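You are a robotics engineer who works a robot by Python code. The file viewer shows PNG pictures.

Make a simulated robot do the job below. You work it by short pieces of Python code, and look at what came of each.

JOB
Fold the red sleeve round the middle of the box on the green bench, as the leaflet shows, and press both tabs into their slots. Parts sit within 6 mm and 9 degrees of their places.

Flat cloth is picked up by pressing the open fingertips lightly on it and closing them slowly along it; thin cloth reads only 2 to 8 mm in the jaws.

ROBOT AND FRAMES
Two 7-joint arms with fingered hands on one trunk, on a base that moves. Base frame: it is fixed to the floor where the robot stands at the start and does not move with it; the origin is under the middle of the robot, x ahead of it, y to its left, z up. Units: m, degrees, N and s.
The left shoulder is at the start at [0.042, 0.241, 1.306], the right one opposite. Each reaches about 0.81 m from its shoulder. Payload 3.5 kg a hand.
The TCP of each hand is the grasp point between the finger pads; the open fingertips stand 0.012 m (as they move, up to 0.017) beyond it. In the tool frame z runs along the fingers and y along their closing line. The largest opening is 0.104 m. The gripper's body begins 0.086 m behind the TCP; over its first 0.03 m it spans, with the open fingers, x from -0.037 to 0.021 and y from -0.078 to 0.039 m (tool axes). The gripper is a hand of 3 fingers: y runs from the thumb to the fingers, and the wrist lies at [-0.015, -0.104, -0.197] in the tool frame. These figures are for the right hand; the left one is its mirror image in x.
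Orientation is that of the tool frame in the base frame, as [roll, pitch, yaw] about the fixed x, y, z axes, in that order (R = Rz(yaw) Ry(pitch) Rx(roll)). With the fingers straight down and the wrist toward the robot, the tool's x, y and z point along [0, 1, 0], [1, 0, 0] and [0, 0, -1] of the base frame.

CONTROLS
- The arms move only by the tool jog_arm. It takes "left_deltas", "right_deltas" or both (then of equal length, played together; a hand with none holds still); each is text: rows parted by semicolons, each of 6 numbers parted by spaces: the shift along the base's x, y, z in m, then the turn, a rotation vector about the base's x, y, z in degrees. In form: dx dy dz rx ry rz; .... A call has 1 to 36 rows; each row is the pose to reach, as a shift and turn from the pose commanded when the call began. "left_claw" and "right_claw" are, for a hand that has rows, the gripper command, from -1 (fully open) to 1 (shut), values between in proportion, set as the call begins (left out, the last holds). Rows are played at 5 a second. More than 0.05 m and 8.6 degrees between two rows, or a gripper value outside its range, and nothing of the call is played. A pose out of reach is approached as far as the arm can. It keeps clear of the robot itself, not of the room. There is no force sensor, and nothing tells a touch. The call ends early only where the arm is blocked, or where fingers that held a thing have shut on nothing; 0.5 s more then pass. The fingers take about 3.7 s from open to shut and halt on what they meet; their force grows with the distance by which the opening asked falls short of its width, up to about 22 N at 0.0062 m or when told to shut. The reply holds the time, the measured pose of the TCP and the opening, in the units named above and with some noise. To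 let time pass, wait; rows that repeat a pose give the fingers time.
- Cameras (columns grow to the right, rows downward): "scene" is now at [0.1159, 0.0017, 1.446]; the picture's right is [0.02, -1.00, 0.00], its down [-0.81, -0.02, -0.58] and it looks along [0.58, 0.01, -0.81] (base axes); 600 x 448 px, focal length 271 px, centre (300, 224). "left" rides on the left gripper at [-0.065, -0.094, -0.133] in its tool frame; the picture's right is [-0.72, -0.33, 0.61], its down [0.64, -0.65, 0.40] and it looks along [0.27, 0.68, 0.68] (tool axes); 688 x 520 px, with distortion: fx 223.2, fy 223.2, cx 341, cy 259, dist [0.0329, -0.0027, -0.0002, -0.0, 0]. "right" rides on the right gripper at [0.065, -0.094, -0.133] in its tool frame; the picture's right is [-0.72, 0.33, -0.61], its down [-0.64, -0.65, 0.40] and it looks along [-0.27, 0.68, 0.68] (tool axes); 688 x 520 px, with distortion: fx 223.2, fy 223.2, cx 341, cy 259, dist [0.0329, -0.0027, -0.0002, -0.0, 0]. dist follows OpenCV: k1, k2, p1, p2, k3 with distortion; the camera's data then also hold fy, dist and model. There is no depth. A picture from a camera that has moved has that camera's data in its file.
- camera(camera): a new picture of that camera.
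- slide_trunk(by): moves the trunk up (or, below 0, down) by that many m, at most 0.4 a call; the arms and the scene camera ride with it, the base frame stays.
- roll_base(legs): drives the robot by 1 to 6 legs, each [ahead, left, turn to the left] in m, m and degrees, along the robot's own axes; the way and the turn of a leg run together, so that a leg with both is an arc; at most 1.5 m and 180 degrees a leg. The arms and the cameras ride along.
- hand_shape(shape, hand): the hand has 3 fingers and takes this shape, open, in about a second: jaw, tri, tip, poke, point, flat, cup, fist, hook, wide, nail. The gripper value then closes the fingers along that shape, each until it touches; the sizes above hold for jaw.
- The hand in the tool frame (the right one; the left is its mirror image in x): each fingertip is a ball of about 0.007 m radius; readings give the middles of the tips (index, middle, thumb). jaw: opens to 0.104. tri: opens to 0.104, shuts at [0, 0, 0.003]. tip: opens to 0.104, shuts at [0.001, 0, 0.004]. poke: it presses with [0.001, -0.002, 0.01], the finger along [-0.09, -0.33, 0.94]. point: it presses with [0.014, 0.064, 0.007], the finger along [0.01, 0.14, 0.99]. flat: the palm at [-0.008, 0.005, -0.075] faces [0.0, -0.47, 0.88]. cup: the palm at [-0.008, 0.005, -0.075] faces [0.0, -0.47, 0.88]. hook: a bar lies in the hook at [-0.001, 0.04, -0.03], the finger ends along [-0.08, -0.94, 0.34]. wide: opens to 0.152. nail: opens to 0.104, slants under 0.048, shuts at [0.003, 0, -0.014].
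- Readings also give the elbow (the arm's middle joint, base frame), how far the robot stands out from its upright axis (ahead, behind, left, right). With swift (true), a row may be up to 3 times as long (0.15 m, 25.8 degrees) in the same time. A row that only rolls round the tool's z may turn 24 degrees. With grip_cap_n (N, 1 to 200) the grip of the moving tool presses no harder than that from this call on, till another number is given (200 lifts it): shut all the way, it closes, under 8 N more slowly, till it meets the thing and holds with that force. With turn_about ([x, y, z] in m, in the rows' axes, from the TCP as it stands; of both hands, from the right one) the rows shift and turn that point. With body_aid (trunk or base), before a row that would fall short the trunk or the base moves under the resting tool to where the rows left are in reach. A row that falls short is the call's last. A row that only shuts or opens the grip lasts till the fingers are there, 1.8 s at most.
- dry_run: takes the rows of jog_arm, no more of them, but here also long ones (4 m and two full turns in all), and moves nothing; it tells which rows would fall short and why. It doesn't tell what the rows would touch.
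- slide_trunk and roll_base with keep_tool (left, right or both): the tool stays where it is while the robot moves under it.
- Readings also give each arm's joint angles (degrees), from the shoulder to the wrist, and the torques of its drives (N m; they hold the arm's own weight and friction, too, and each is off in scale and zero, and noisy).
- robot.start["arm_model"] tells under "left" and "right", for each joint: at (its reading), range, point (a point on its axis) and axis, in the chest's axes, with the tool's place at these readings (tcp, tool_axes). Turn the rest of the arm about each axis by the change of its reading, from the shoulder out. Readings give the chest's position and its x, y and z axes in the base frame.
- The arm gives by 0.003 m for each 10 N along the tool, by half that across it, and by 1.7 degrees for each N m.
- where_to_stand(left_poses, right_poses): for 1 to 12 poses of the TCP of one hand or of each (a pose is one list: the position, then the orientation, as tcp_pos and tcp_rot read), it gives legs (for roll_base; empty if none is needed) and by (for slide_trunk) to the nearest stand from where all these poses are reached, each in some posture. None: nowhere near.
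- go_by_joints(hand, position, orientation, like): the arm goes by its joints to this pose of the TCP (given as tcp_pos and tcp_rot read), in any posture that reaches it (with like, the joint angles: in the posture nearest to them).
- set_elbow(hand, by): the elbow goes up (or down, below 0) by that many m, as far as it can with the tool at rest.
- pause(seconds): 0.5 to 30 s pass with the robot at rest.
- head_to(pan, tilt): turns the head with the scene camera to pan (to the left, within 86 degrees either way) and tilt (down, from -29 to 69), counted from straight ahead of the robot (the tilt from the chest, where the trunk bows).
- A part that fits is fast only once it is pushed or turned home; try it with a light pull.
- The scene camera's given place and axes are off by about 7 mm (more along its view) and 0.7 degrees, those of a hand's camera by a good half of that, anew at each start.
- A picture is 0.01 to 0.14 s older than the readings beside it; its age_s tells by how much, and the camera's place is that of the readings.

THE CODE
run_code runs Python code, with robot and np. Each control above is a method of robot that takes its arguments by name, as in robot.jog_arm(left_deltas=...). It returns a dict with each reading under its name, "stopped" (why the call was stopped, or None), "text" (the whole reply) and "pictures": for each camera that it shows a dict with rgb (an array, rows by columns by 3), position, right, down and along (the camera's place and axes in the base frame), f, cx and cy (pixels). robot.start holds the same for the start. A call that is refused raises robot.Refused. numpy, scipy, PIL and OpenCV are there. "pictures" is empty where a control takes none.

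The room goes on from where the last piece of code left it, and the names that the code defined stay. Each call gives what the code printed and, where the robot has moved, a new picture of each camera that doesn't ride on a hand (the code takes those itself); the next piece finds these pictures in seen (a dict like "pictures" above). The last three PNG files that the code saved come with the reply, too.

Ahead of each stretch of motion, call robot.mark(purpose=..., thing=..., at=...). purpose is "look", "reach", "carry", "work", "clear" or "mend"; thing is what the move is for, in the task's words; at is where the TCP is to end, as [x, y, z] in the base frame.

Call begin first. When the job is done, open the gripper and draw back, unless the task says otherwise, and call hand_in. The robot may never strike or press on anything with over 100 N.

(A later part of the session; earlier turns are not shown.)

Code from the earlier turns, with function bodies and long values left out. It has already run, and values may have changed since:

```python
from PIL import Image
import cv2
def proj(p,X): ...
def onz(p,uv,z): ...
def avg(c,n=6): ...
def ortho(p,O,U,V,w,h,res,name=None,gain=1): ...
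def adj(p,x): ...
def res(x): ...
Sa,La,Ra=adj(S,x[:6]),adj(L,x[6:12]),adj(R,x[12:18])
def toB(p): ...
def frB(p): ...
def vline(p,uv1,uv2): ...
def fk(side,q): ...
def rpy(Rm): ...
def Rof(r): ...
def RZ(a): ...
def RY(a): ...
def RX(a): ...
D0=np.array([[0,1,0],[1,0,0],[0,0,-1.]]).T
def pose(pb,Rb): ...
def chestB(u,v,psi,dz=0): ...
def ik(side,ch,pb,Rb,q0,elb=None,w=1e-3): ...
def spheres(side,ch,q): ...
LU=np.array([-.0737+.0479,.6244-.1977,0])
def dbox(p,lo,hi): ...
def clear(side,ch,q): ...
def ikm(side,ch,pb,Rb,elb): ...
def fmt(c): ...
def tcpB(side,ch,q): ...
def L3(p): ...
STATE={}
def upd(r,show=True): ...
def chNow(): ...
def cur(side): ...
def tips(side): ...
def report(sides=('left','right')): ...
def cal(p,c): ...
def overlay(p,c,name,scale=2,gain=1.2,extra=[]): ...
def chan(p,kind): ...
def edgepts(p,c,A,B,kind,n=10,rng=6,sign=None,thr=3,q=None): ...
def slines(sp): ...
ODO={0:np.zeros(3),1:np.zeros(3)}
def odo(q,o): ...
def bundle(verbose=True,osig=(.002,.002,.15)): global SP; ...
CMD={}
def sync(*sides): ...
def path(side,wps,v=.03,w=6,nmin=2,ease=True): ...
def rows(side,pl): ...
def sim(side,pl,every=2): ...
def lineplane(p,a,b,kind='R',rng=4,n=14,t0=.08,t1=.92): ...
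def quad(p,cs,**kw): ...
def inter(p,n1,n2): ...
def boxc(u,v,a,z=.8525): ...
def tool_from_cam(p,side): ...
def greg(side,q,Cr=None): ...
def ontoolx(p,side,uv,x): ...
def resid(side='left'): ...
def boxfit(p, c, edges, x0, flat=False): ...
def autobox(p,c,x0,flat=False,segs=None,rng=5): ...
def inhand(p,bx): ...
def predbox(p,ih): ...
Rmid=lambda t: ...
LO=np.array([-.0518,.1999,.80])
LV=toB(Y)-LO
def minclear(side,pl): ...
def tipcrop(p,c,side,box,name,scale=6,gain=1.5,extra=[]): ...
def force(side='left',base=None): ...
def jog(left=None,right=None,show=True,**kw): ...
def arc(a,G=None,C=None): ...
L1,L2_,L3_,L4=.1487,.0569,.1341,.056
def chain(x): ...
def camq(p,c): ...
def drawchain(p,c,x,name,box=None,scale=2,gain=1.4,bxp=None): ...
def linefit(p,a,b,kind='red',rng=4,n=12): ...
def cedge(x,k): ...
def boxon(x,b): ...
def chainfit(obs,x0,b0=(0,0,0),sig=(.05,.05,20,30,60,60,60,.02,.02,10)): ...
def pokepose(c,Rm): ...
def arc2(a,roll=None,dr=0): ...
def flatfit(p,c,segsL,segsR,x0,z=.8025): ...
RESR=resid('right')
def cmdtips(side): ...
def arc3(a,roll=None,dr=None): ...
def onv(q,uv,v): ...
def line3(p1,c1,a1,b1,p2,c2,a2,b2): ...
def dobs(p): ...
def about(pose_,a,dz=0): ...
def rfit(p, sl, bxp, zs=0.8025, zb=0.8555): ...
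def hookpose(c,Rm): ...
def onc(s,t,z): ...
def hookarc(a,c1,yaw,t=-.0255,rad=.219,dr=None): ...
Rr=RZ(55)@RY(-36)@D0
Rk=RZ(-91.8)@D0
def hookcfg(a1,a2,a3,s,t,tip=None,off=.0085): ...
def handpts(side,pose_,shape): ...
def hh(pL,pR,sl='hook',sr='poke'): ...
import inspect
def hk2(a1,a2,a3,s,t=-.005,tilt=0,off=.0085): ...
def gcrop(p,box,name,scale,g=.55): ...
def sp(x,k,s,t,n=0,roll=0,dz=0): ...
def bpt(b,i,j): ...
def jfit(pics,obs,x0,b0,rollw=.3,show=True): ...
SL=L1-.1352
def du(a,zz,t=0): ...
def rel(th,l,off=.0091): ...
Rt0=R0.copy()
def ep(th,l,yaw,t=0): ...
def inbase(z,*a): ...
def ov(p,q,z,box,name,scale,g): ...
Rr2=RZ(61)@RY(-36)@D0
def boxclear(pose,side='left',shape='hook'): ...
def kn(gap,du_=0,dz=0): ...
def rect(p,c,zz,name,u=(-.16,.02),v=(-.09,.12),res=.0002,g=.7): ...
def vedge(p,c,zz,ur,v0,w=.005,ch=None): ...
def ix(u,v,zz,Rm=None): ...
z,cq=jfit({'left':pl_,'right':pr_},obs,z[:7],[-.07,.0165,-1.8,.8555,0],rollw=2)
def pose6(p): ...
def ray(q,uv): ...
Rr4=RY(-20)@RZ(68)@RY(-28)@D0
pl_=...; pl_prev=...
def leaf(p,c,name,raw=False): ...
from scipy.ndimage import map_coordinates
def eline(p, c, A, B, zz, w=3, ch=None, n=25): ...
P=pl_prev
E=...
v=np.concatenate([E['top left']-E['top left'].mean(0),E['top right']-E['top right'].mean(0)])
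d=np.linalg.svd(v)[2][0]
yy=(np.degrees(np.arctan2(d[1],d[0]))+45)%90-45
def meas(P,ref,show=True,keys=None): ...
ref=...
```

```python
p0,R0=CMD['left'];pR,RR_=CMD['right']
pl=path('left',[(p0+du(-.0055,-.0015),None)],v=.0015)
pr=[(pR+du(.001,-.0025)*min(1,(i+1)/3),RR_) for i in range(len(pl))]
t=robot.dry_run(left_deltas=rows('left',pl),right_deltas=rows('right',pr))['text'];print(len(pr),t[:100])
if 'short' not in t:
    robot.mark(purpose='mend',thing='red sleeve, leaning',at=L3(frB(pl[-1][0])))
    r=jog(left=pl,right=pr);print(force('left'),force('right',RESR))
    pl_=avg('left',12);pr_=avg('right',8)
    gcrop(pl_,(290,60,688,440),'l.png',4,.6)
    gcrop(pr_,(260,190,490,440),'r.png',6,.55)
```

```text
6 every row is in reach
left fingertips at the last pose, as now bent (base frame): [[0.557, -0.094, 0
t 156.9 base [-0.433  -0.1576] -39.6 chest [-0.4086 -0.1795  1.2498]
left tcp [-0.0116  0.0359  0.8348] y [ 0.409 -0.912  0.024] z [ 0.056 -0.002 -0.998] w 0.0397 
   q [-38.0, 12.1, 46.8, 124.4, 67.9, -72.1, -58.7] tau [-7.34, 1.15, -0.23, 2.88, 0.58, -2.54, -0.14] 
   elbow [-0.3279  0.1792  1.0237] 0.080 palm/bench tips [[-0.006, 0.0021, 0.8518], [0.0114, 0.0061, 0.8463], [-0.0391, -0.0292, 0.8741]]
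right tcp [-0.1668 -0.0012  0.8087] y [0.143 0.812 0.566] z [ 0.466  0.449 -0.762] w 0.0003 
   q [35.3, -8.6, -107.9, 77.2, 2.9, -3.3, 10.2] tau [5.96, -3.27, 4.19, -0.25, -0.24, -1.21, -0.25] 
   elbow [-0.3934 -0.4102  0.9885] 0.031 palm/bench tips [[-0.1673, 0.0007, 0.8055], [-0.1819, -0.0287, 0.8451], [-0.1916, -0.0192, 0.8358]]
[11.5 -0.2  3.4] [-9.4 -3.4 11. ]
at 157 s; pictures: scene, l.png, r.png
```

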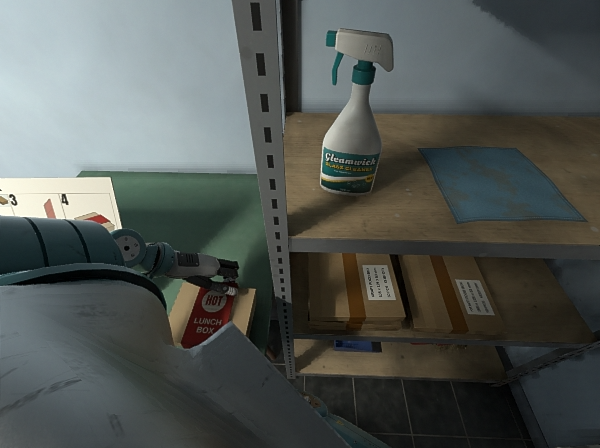

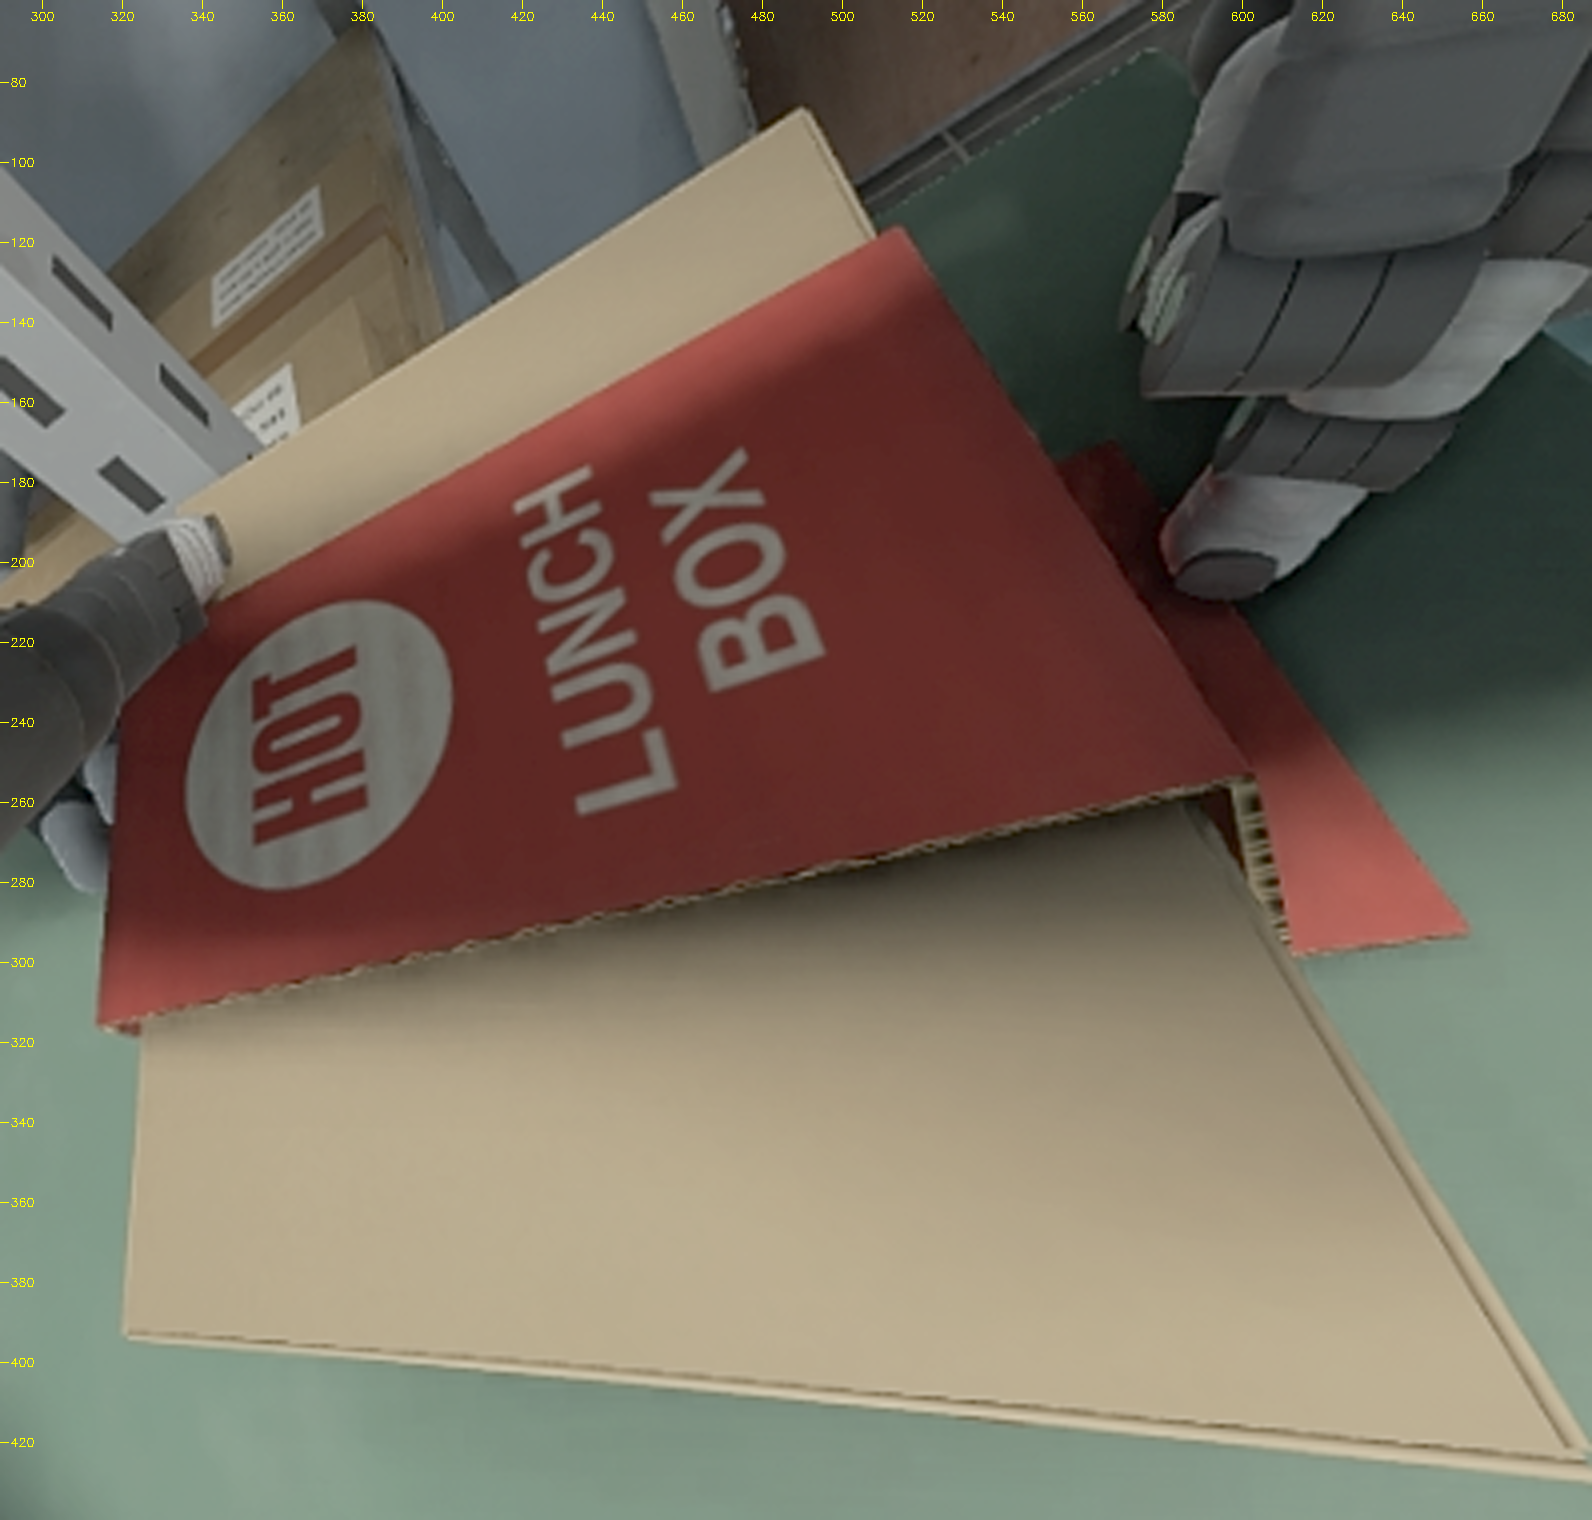

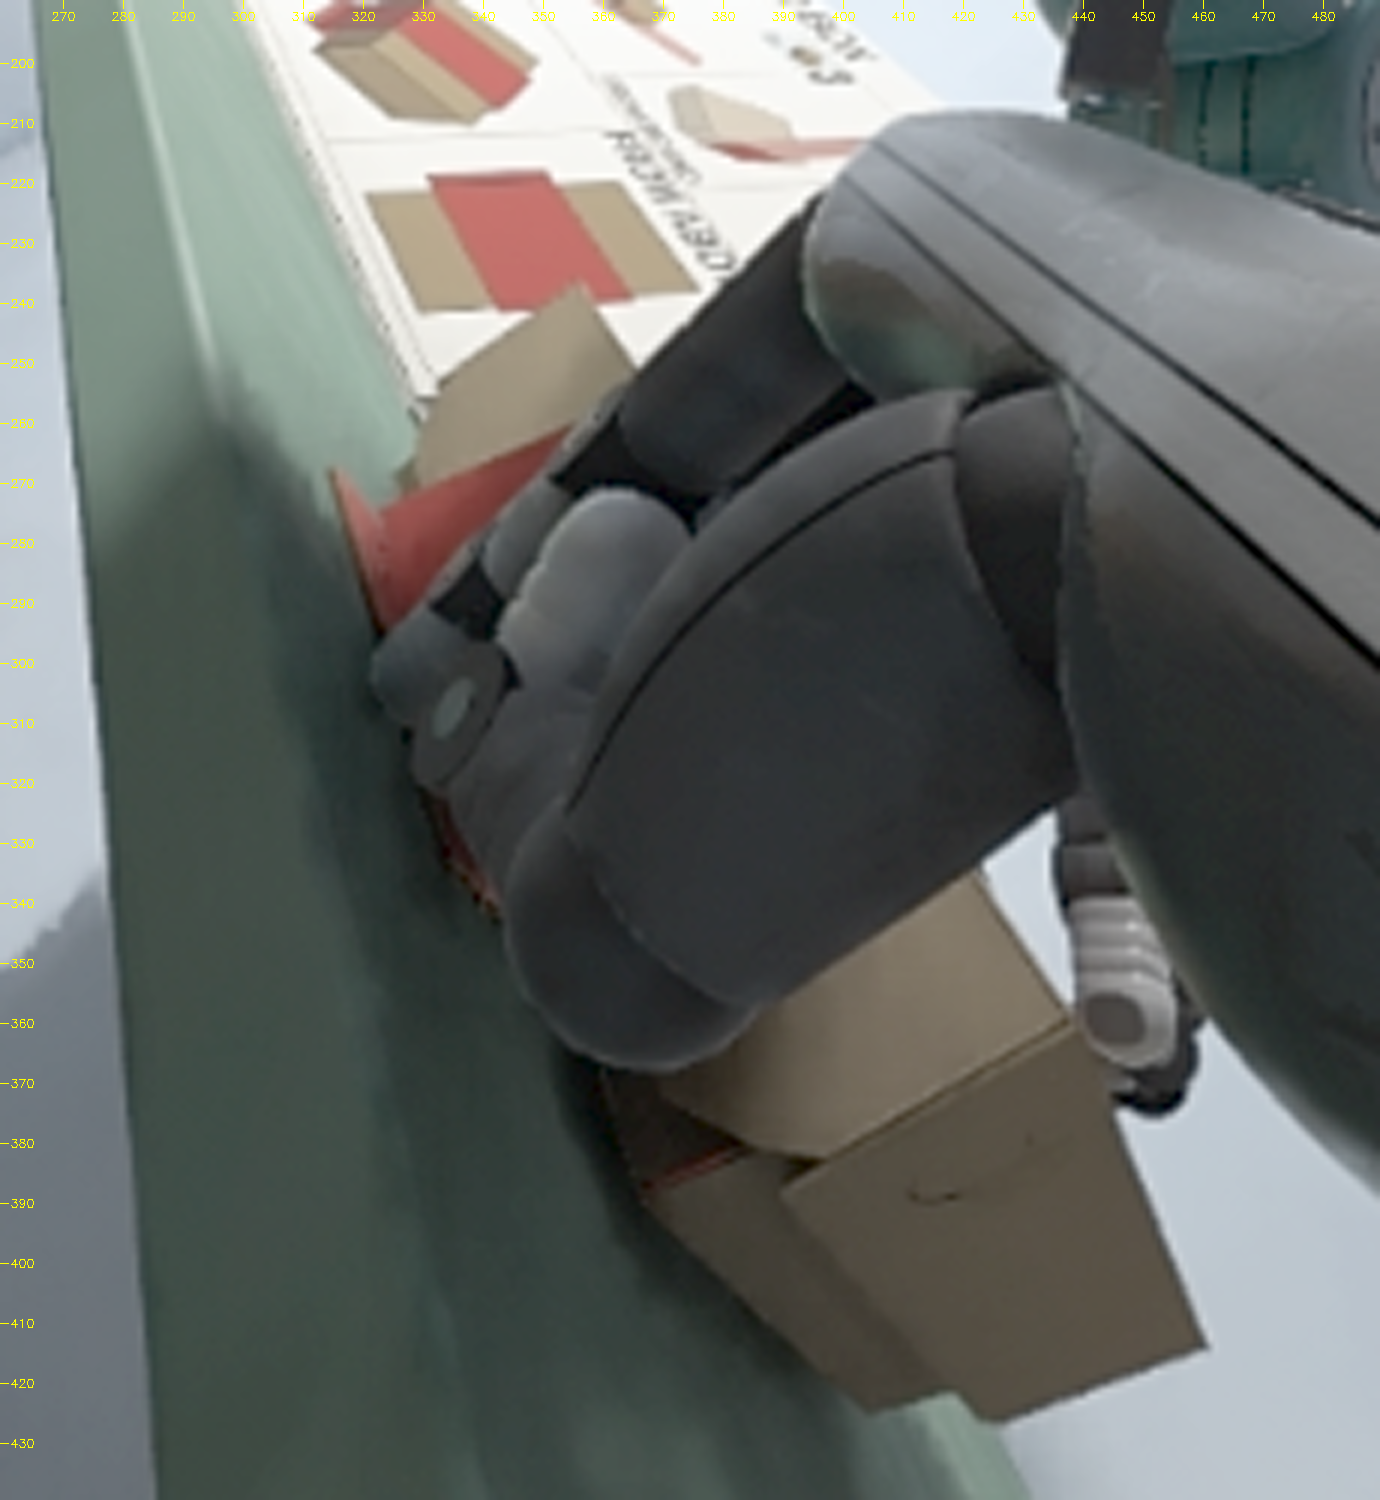

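```python
ref={'top back':((318.7,240),(314.2,311)),'top front':((516,122),(552,172)),'top left':((340,310.5),(578,258.5)),'top right':((350,207.5),(498,123.5)),'lip front':((613,231),(652,286)),'box back':((324.3,323),(320.2,389)),'box front L':((616,303),(662,386)),'box right':((420,130),(484,89.5))}
E2=meas(pl_,ref)
ys=-3.3
for tilt in(35,45,55,65):
    for side_t in(0,-8):
        Rp=RZ(ys)@RY(-tilt)@RZ(90)@RY(side_t)@D0
        W=[([-.175,.012,.835],Rp),([-.150,.016,.817],Rp),([-.150,.016,.85],Rp)]
        print('R',tilt,side_t,robot.dry_run(right_deltas=rows('right',[(np.array(a),b) for a,b in W]))['text'][:260].replace('\n',' '),fmt(minclear('right',[(np.array(a),b) for a,b in W])))
Rs_=RZ(ys-90)@D0
W=[(np.array([-.06,.016,.90]),Rs_),(np.array([-.122,.016,.885]),Rs_),(np.array([-.122,.016,.85]),Rs_)]
sim('left',W,1)
```

```text
yaw -3.46 lip [-0.1629  0.0379  0.802 ] {'top back': [0.1592, -0.0149], 'top front': [0.0196, -0.0393], 'top left': [0.0788, 0.0189], 'top right': [0.0769, -0.0633], 'lip front': [0.0, 0.0], 'box back': [0.1515, 0.0436], 'box front L': [0.0216, 0.0448], 'box right': [0.0453, -0.1031]}
R 35 0 right hand would fall short: row 1, 2, 3 (row 1: the arm would meet the robot's body; short by 0.023 m and 23.0 degrees; no clear posture reaches the last pose from here; it does with the base 0.0 m ahead and 0.1 to the left and the trunk moved by 0.15; it doe 0.047 palm/bench
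R 35 -8 right hand would fall short: row 1, 2, 3 (row 1: the arm would meet the robot's body; short by 0.019 m and 17.0 degrees; no clear posture reaches the last pose from here; it does with the base -0.071 m ahead and 0.071 to the left; it does with the tool turned  0.051 palm/bench
R 45 0 right hand would fall short: row 1, 2, 3 (row 1: the arm would meet the robot's body; short by 0.025 m and 27.0 degrees; no clear posture reaches the last pose from here; it does with the base -0.1 m ahead and 0.0 to the left; it does with the tool turned by [ 0.043 palm/bench
R 45 -8 right hand would fall short: row 1, 2, 3 (row 1: the arm would meet the robot's body; short by 0.021 m and 21.0 degrees; no clear posture reaches the last pose from here; it does with the base -0.1 m ahead and 0.0 to the left; it does with the tool turned by [ 0.045 palm/bench
R 55 0 right hand would fall short: row 1, 2, 3 (row 1: the arm would meet the robot's body; short by 0.025 m and 32.0 degrees; no clear posture reaches the last pose from here; it does with the base -0.141 m ahead and 0.141 to the left; it does with the tool turned  0.035 palm/bench
R 55 -8 right hand would fall short: row 1, 2, 3 (row 1: the arm would meet the robot's body; short by 0.022 m and 26.0 degrees; no clear posture reaches the last pose from here; it does with the base -0.1 m ahead and 0.0 to the left; it does with the tool turned by [ 0.036 palm/bench
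R 65 0 right hand would fall short: row 1, 2, 3 (row 1: the arm would meet the robot's body; short by 0.026 m and 38.0 degrees; no clear posture reaches the last pose from here; it does with the base -0.141 m ahead and 0.141 to the left; it does with the tool turned  0.026 palm/bench
R 65 -8 right hand would fall short: row 1, 2, 3 (row 1: the arm would meet the robot's body; short by 0.023 m and 32.0 degrees; no clear posture reaches the last pose from here; it does with the base -0.1 m ahead and 0.0 to the left; it does with the tool turned by [ 0.027 palm/bench
  0 [-0.06   0.016  0.9  ] [-44.  24.  49. 134.  83. -86. -65.] 0.0 [-0.296  0.223  1.06 ] 0.081 palm/post
  1 [-0.122  0.016  0.885] [-52.  12.  48. 141.  79. -83. -71.] 0.0 [-0.367  0.207  1.076] 0.116 palm/post
  2 [-0.122  0.016  0.85 ] [-50.  11.  43. 135.  75. -81. -76.] 0.0 [-0.369  0.198  1.066] 0.095 palm/bench
every row is in reach
left fingertips at the last pose, as now bent (base frame): [[0.448, -0.153, 0.866], [0.466, -0.151, 0.859], [0.413, -0.179, 0.89]]
at 157 s; pictures: scene
```

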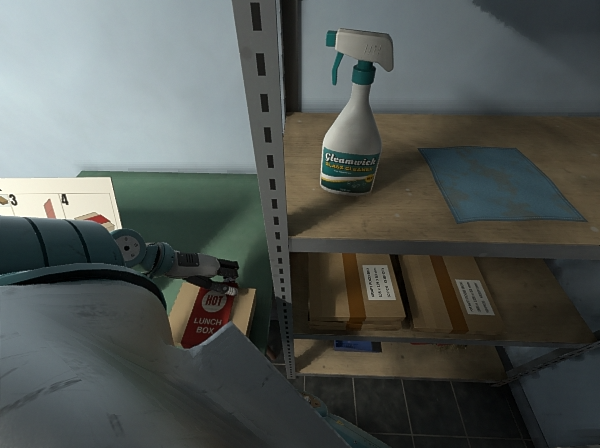

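```python
for tilt in(25,35,45):
    Rp=RZ(ys)@RY(-tilt)@RZ(-90)@D0
    W=[(np.array(a),Rp) for a in([-.175,.016,.835],[-.150,.016,.817],[-.150,.016,.85])]
    print('L',tilt,robot.dry_run(left_deltas=rows('left',W))['text'][:260].replace('\n',' '))
for yaw,t2 in((90,0),(80,0),(90,-15),(75,-10)):
    Rp=RZ(ys)@RY(-t2)@RZ(yaw)@D0
    W=[(np.array(a),Rp) for a in([-.15,0,.88],[-.12,.016,.88],[-.12,.016,.85])]
    print('R straddle',yaw,t2,robot.dry_run(right_deltas=rows('right',W))['text'][:260].replace('\n',' '))
LP=[pose6((np.array(a),Rs_)) for a in([-.06,.016,.90],[-.122,.016,.885],[-.122,.016,.845])]
for tilt in(35,45):
    Rp=RZ(ys)@RY(-tilt)@RZ(90)@D0
    RP=[pose6((np.array(a),Rp)) for a in([-.185,.025,.835],[-.145,.03,.80],[-.145,.03,.86])]
    print(tilt,robot.where_to_stand(left_poses=LP,right_poses=RP)['text'])
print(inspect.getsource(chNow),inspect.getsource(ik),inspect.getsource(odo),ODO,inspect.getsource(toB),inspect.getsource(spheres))
print({s:[j['range'] for j in robot.start['arm_model'][s]['joints']] if 'joints' in robot.start['arm_model'][s] else robot.start['arm_model'][s] for s in('left','right')})
```

```text
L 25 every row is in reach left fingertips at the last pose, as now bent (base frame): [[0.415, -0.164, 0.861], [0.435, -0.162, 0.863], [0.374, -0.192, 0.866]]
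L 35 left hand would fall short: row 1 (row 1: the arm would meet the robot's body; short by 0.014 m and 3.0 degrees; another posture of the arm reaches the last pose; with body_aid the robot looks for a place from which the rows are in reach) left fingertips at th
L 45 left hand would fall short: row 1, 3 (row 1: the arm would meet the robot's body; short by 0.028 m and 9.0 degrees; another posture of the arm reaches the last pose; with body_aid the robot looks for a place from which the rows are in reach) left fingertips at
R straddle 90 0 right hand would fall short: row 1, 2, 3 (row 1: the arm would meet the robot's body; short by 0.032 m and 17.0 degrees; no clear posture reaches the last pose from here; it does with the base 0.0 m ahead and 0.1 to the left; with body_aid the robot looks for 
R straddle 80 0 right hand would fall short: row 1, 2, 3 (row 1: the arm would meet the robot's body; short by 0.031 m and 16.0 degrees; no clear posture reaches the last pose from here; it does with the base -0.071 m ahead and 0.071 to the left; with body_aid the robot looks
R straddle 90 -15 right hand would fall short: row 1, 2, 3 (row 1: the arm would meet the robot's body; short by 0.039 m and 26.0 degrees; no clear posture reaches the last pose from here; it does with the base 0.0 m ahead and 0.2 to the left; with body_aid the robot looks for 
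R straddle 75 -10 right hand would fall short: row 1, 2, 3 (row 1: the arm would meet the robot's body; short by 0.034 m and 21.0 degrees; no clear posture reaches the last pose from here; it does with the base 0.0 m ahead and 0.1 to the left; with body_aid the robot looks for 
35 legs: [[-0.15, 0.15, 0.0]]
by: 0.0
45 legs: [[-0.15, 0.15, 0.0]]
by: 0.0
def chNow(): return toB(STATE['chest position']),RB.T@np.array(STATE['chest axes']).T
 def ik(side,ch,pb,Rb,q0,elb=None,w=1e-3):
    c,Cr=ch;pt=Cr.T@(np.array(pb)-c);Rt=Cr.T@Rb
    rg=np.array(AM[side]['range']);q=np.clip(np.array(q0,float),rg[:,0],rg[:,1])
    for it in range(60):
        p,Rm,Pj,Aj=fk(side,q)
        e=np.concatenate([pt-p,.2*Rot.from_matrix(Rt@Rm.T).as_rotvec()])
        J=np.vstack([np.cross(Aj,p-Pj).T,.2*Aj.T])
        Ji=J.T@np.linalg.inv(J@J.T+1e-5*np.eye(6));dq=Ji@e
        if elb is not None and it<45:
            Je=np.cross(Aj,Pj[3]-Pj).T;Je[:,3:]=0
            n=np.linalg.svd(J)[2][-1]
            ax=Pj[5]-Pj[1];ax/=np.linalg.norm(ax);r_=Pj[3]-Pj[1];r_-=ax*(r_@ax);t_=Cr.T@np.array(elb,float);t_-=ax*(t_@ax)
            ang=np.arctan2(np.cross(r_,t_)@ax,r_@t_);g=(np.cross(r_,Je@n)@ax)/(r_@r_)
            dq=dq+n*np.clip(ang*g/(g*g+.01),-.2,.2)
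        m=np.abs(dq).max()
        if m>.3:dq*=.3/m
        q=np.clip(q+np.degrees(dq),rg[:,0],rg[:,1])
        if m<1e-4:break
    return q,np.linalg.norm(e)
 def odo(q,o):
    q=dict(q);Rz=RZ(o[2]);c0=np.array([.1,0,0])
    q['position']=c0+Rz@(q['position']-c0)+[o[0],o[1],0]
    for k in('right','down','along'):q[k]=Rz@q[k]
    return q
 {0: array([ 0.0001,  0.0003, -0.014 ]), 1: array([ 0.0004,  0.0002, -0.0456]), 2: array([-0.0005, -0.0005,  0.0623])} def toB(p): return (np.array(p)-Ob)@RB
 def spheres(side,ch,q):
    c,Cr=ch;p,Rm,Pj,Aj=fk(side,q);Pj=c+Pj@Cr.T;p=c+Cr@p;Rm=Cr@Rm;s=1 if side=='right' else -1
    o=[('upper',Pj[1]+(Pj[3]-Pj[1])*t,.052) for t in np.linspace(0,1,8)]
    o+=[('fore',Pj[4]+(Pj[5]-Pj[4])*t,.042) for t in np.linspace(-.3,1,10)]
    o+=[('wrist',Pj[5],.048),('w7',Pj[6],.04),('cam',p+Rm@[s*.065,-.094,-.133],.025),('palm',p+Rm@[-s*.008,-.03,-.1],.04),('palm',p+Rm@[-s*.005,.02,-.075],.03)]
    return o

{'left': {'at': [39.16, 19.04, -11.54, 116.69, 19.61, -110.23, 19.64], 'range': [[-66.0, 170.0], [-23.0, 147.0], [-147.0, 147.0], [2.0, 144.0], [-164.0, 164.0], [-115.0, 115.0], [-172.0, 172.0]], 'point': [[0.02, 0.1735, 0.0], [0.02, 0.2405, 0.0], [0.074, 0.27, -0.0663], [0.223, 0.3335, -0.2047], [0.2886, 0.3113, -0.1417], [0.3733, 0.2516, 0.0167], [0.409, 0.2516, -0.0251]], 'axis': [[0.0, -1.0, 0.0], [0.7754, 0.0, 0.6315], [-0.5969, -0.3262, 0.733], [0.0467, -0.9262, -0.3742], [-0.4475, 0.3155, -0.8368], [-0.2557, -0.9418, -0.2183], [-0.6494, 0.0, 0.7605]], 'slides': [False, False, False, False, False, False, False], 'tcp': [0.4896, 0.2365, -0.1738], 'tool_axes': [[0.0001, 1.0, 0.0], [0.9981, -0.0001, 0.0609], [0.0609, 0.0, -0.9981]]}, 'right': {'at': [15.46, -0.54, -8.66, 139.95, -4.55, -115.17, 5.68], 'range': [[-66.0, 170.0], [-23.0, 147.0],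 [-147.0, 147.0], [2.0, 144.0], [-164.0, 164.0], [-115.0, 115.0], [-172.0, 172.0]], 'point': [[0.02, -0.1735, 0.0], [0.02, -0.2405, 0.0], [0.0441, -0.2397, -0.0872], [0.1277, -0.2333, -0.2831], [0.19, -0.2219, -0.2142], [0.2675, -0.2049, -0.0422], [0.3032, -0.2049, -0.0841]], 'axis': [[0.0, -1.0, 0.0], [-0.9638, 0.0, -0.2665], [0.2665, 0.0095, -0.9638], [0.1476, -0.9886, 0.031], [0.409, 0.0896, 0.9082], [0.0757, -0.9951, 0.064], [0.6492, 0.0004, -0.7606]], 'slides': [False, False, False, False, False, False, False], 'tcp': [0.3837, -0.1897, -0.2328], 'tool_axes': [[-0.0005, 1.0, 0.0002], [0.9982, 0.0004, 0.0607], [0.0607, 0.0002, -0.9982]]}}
at 157 s; pictures: scene
```

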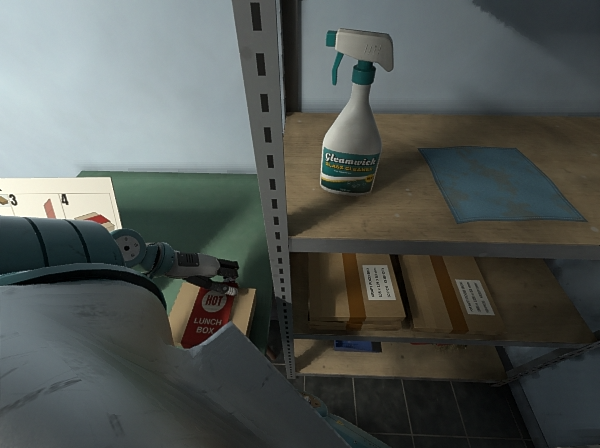

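```python
b_now=np.array([-.433,-.1576,0]);h_now=-39.6
def asif(pl,st):
    Q=RZ(h_now-st[2]);return [(b_now+Q@(np.array(p)-[st[0],st[1],0]),Q@Rm) for p,Rm in pl]
Rp=RZ(ys)@RY(-40)@RZ(90)@D0
RS=[(np.array([-.19,.016,.84]),Rp),(np.array([-.148,.02,.808]),Rp),(np.array([-.15,.02,.86]),Rp),pokepose([-.085,-.042,.853],Rr),pokepose([-.135,.03,.855],Rr2),pokepose([-.16,.012,.80],Rr4)]
LS=[(np.array([-.06,.016,.90]),Rs_),(np.array([-.122,.016,.885]),Rs_),(np.array([-.122,.016,.845]),Rs_),(np.array([-.18,.05,.90]),Rk),(np.array([-.135,.043,.797]),RZ(-35)@Rt0),ix(.012,.007,.88),ix(.0,.001,.85)]
def brief(t): return 'ok' if 'short' not in t else t[t.index('short'):][:110].replace('\n',' ')
for st in[(-.453,.053,-39.6),(-.48,-.02,-39.6),(-.50,.03,-39.6),(-.50,.03,-25),(-.50,-.03,-20),(-.53,0,-10),(-.53,.05,-20)]:
    a=robot.dry_run(right_deltas=rows('right',asif(RS,st)))['text'];b=robot.dry_run(left_deltas=rows('left',asif(LS,st)))['text']
    print(st,'| R',brief(a),'| L',brief(b))
    for side,P_ in(('right',RS[:2]),('left',LS[:5])):
        q_=np.array(STATE[side+'_joint angles']);o=[]
        for p_,Rm in path(side,asif(P_,st),v=.03,w=6,ease=False):q_,e=ik(side,chNow(),p_,Rm,q_)
        print('    ',side,np.round(q_),round(e,4))
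```

```text
(-0.453, 0.053, -39.6) | R ok | L short: row 4, 5 (row 4: joint 4 at its end (1 is at the shoulder); short by 0.046 m and 1.0 degrees; another p
     right [  63.    3. -118.  100.    6.  -30.    3.] 0.0
     left [-20.  31.  -5. 126.  56. -72. -73.] 0.0
(-0.48, -0.02, -39.6) | R short: row 1 (row 1: the arm would meet the robot's body; short by 0.031 m and 10.0 degrees; another posture o | L short: row 4, 5 (row 4: joint 4 at its end (1 is at the shoulder); short by 0.039 m and 1.0 degrees; another p
     right [  60.  -11. -118.   88.   10.  -32.    3.] 0.0
     left [-30.  31.  11. 124.  67. -75. -87.] 0.0
(-0.5, 0.03, -39.6) | R ok | L short: row 4 (row 4: joint 4 at its end (1 is at the shoulder); short by 0.023 m and 0.0 degrees; another post
     right [  66.   -7. -119.   88.   12.  -25.    5.] 0.0
     left [-18.  32.   2. 120.  64. -75. -79.] 0.0
(-0.5, 0.03, -25) | R ok | L ok
     right [  59.    9. -110.   99.    4.  -35.    5.] 0.0
     left [  3.  27. -16. 111.  60. -83. -81.] 0.0
(-0.5, -0.03, -20) | R ok | L ok
     right [  53.    4. -106.   96.    2.  -42.    5.] 0.0
     left [  2.  30. -13. 109.  65. -86. -88.] 0.0
(-0.53, 0, -10) | R ok | L ok
     right [  53.   16. -101.  101.   -1.  -43.    7.] 0.0
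     left [ 21.  18. -26.  93.  61. -91. -91.] 0.0
(-0.53, 0.05, -20) | R ok | L ok
     right [  61.   14. -108.   99.    5.  -33.    6.] 0.0
     left [ 16.  21. -22.  99.  59. -86. -83.] 0.0
at 157 s; pictures: scene
```

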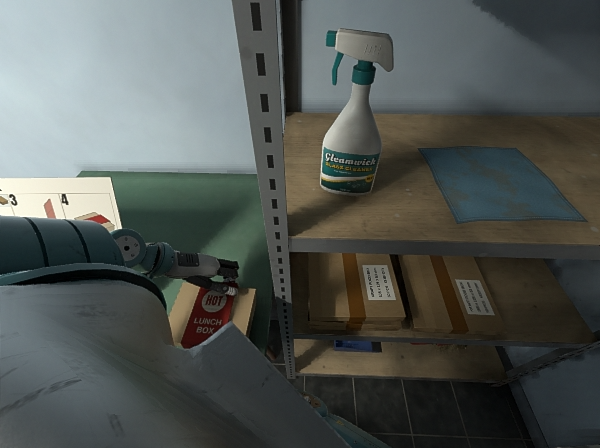

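```python
p0,R0=CMD['left'];pR,RR_=CMD['right']
WL=[(p0+du(.013,0),R0),(p0+du(.020,.012),R0),(p0+du(.012,.045),RZ(-4)@R0),([-.085,.016,.895],Rs_)]
pl=[(p0+du(a,0),R0) for a in(.002,.006,.011,.016)]
sv=CMD['left'];CMD['left']=pl[-1];pl+=path('left',WL[1:],v=.015,w=4);CMD['left']=sv
pr=[(pR,RR_)]*3+path('right',[(pR+du(-.002,.012),RR_),([-.185,-.012,.862],RR_)],v=.007)
pr+=[pr[-1]]*(len(pl)-len(pr))
t=robot.dry_run(left_deltas=rows('left',pl),right_deltas=rows('right',pr))['text'];print(len(pr),t[:200],fmt(minclear('left',pl)),min(hh(a,b) for a,b in zip(pl,pr)))
if 'short' not in t and minclear('left',pl)[0]>.03:
    robot.mark(purpose='clear',thing='red sleeve',at=L3(frB(pl[-1][0])))
    r=jog(left=pl,right=pr)
    if not r['stopped']:
        robot.mark(purpose='mend',thing='red sleeve, tabs to be pulled and reseated',at=L3(frB([-.15,.016,.817])))
        r=upd(robot.roll_base(legs=[[-.139,.093,21.6]],keep_tool='both'));print(r['text'][:80])
        sync()
    pl_=avg('left',8);pr_=avg('right',8)
    gcrop(pl_,(150,130,560,480),'l.png',3,.6)
    gcrop(pr_,(200,190,490,440),'r.png',5,.55)
```

```text
15 right hand would fall short: row 13, 14, 15 (row 13: the arm would meet the robot's body; short by 0.004 m and 0.0 degrees; the last pose is in reach with the trunk moved by 0.05 m; with body_aid the  0.075 wrist/leaf 0.045
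at 157 s; pictures: scene
```

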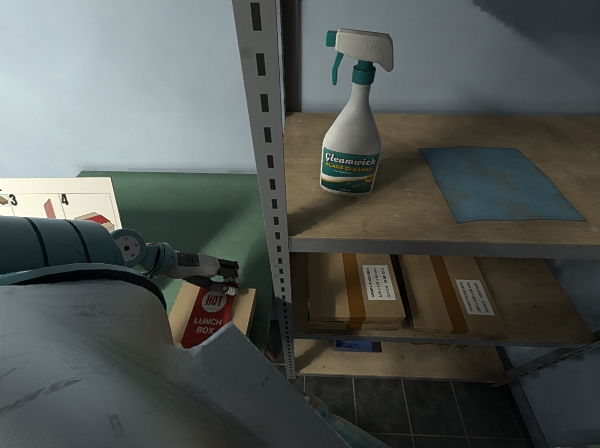

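```python
pr=[(pR,RR_)]*3+path('right',[(pR+du(-.002,.012),RR_),([-.176,-.014,.850],RR_)],v=.007)
pr+=[pr[-1]]*(len(pl)-len(pr))
t=robot.dry_run(left_deltas=rows('left',pl),right_deltas=rows('right',pr))['text'];print(len(pr),t[:200],fmt(minclear('left',pl)),min(hh(a,b) for a,b in zip(pl,pr)))
if 'short' not in t and minclear('left',pl)[0]>.03:
    robot.mark(purpose='clear',thing='red sleeve',at=L3(frB(pl[-1][0])))
    r=jog(left=pl,right=pr)
    if not r['stopped']:
        robot.mark(purpose='mend',thing='red sleeve, tabs to be pulled and reseated',at=L3(frB([-.15,.016,.817])))
        r=upd(robot.roll_base(legs=[[-.139,.093,21.6]],keep_tool='both'));print(r['text'][:80])
        sync()
    pl_=avg('left',8);pr_=avg('right',8)
    gcrop(pl_,(150,130,560,480),'l.png',3,.6)
    gcrop(pr_,(200,190,490,440),'r.png',5,.55)
```

```text
15 every row is in reach
left fingertips at the last pose, as now bent (base frame): [[0.483, -0.141, 0.911], [0.501, -0.139, 0.904], [0.448, -0.167, 0.935]]
right fingertips at the last pose, as now ben 0.075 wrist/leaf 0.036
t 160.4 base [-0.433  -0.1576] -39.6 chest [-0.4076 -0.1796  1.2509]
left tcp [-0.0843  0.0149  0.8936] y [-0.056 -0.998  0.002] z [-0.004 -0.002 -1.   ] w 0.0397 
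   q [-46.9, 19.1, 48.5, 136.9, 81.5, -84.9, -66.4] tau [-3.6, 3.94, 3.44, 3.44, 0.67, 0.16, 0.02] 
   elbow [-0.3246  0.2207  1.0665] 0.090 palm/post tips [[-0.0937, -0.0172, 0.9107], [-0.0769, -0.0223, 0.9037], [-0.1365, -0.0313, 0.9346]]
right tcp [-0.1762 -0.0156  0.8488] y [0.147 0.819 0.554] z [ 0.468  0.436 -0.769] w 0.0003 
   q [37.4, -3.7, -105.1, 91.1, 12.2, -12.9, 1.0] tau [4.69, -6.39, 3.72, 4.65, -0.01, 0.86, 0.1] 
   elbow [-0.3972 -0.4382  0.9933] 0.074 palm/bench tips [[-0.1776, -0.0136, 0.8451], [-0.1913, -0.0425, 0.8856], [-0.201, -0.0332, 0.8762]]
t 164.4 base [-0.5128 -0.0063] -18.8 chest [-0.478  -0.02    1.2511]
left tcp [-0.0836  0.0112  0.8937] y [-0.065 -0.998  0.002] z [-0.    -0.002 -1.   ] w 0.0397 
   q [18.5, 23.8, -14.6, 113.4, 57.2, -91.6, -42.8] tau [8.86, 2.35, 2.17, 3.85, 0.35, 0.3, 0.03] 
   elbow [-0.2597  0.2834  0.9841] 0.086 palm/post tips [[-0.0934, -0.0208, 0.9108], [-0.0766, -0.0261, 0.9039], [-0.1364, -0.0345, 0.9345]]
right tcp [-0.1764 -0.0159  0.8497] y [0.156 0.815 0.558] z [ 0.469  0.436 -0.768] w 0.0003 
   q [43.9, 28.7, -91.3, 103.2, 15.2, -3.5, 5.1] tau [8.04, -0.97, 4.41, 4.0, 0.03, 0.83, 0.08] 
   elbow [-0.4119 -0.4209  1.0301] 0.074 palm/bench tips [[-0.1778, -0.0138, 0.846], [-0.1917, -0.0428, 0.8864], [-0.2013, -0.0333, 0.8771]]
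time: 164.4
left_tcp_pos: [0.4842, -0.11, 0.8937]
left_tcp_rot: [179.9, 0.0, 15.
at 164 s; pictures: scene, l.png, r.png
```

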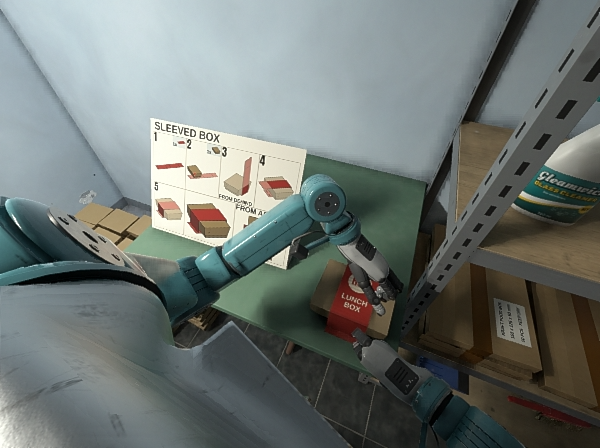

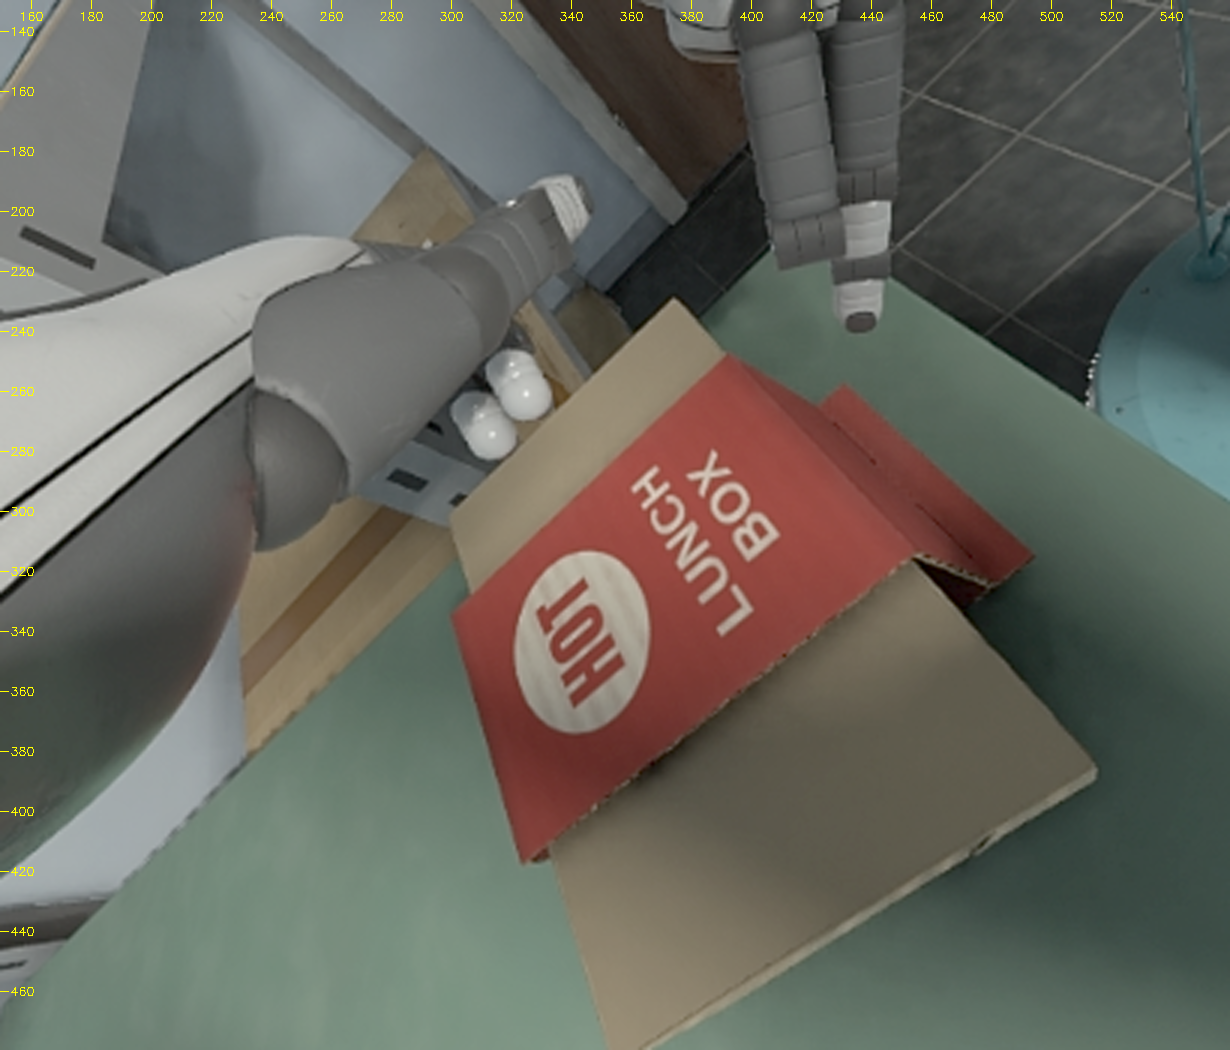

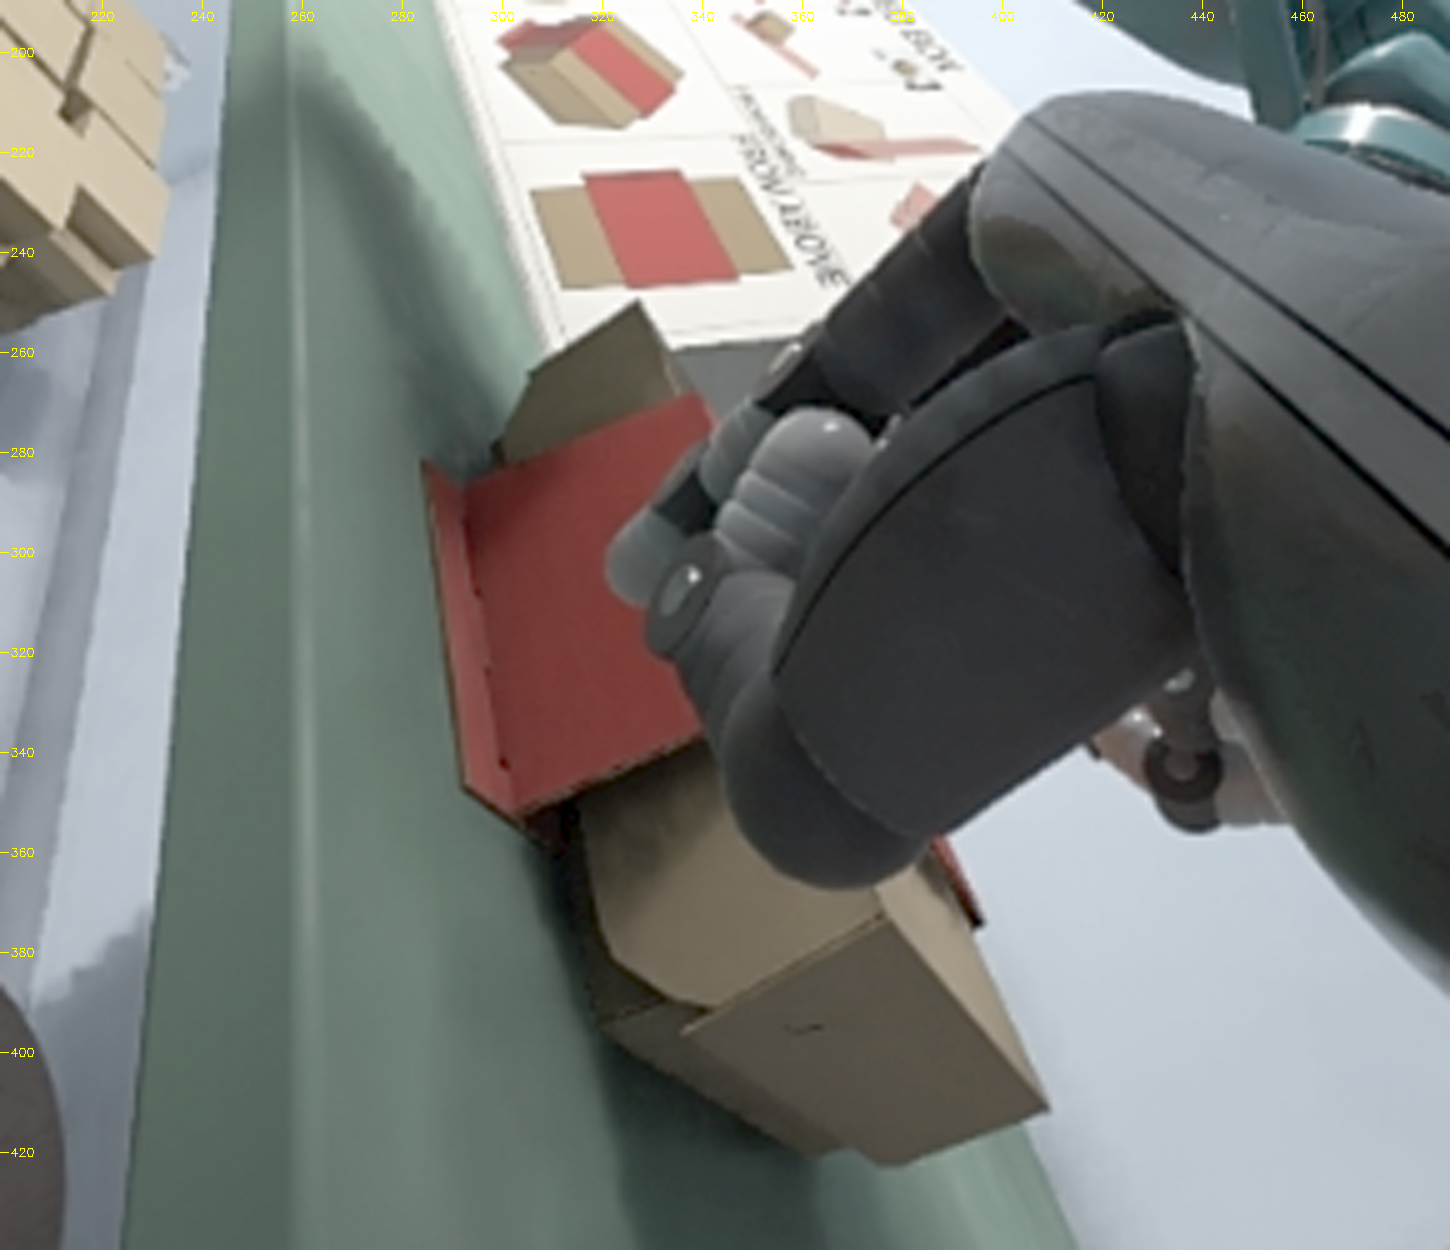

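```python
gcrop(pl_,(290,220,530,430),'l.png',6,.6)
obs=[('left',(2,-.001,.04,-.001),(323,417)),('left',(2,-.001,-.04,-.001),(300,333.7)),('left',(2,L3_,.04,-.001),(454.5,314)),('left',(2,L3_,-.04,-.001),(391.5,247)),('left',(0,0,.04,.001),(494.6,314.6)),('left',(0,0,-.04,.001),(431,257.7)),('left',(3,L4,.04),(479.5,324.7)),('left',('b',-1,-1),(374,228.4)),('left',('b',1,-1),(299.3,302)),('left',('b',-1,1),(514.8,385.2)),
('right',(0,0,-.04),(292.3,346.5)),('right',(0,0,.04,.001),(284.3,281.3)),('right',(3,L4,-.04),(302,353.3)),('right',(3,0,.04,-.001),(338.6,268)),('right',('b',-1,-1),(376.6,372.3)),('right',('b',1,-1),(409.6,411.2)),('right',(2,-.001,-.04,-.001),(396.5,373.8))]
x0=z[:7].copy();x0[0]=-.014
z,cq=jfit({'left':pl_,'right':pr_},obs,x0,[-.078,.0135,-3,.8555,0],rollw=2)
print('end in base',inbase(z,3,L4,0),'slot',SL)
ql=camq(pl_,'left');print('right tip seen by left cam',proj(ql,frB(tips('right')[0])))
```

```text
sleeve [-0.0106  0.0143 -0.0887  0.2469 83.4887 96.1072 83.5714  0.1758] total 263.2 box [-0.0739  0.0169 -0.929   0.8558  0.1385] cams [-0.0004 -0.0003 -0.0002  0.0066 -0.1205  0.1129  0.0004  0.0003  0.0014  0.0438  0.089  -0.1813]
res [[-0.1, -0.0], [-0.1, 0.6], [-0.3, -0.5], [0.8, 0.4], [-0.3, -0.1], [-0.0, -0.7], [-0.0, 0.1], [0.5, 0.4], [-0.3, -0.3], [0.1, 0.0], [-0.1, 0.3], [0.3, -0.3], [0.9, -1.0], [-1.4, 0.0], [0.4, 0.2], [-0.2, 0.1], [-0.0, 0.7]]
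box rel (ideal -0.0676,0) [-0.0633  0.0025] c3 [-0.1385  0.0143  0.8592] end [-0.1449  0.0145  0.8036] slot [-0.1458  0.0145  0.8017]
end in base [ 0.0144 -0.      0.0019] slot 0.013500000000000012
right tip seen by left cam [[438.3526 231.4279]]
at 164 s; pictures: l.png
```

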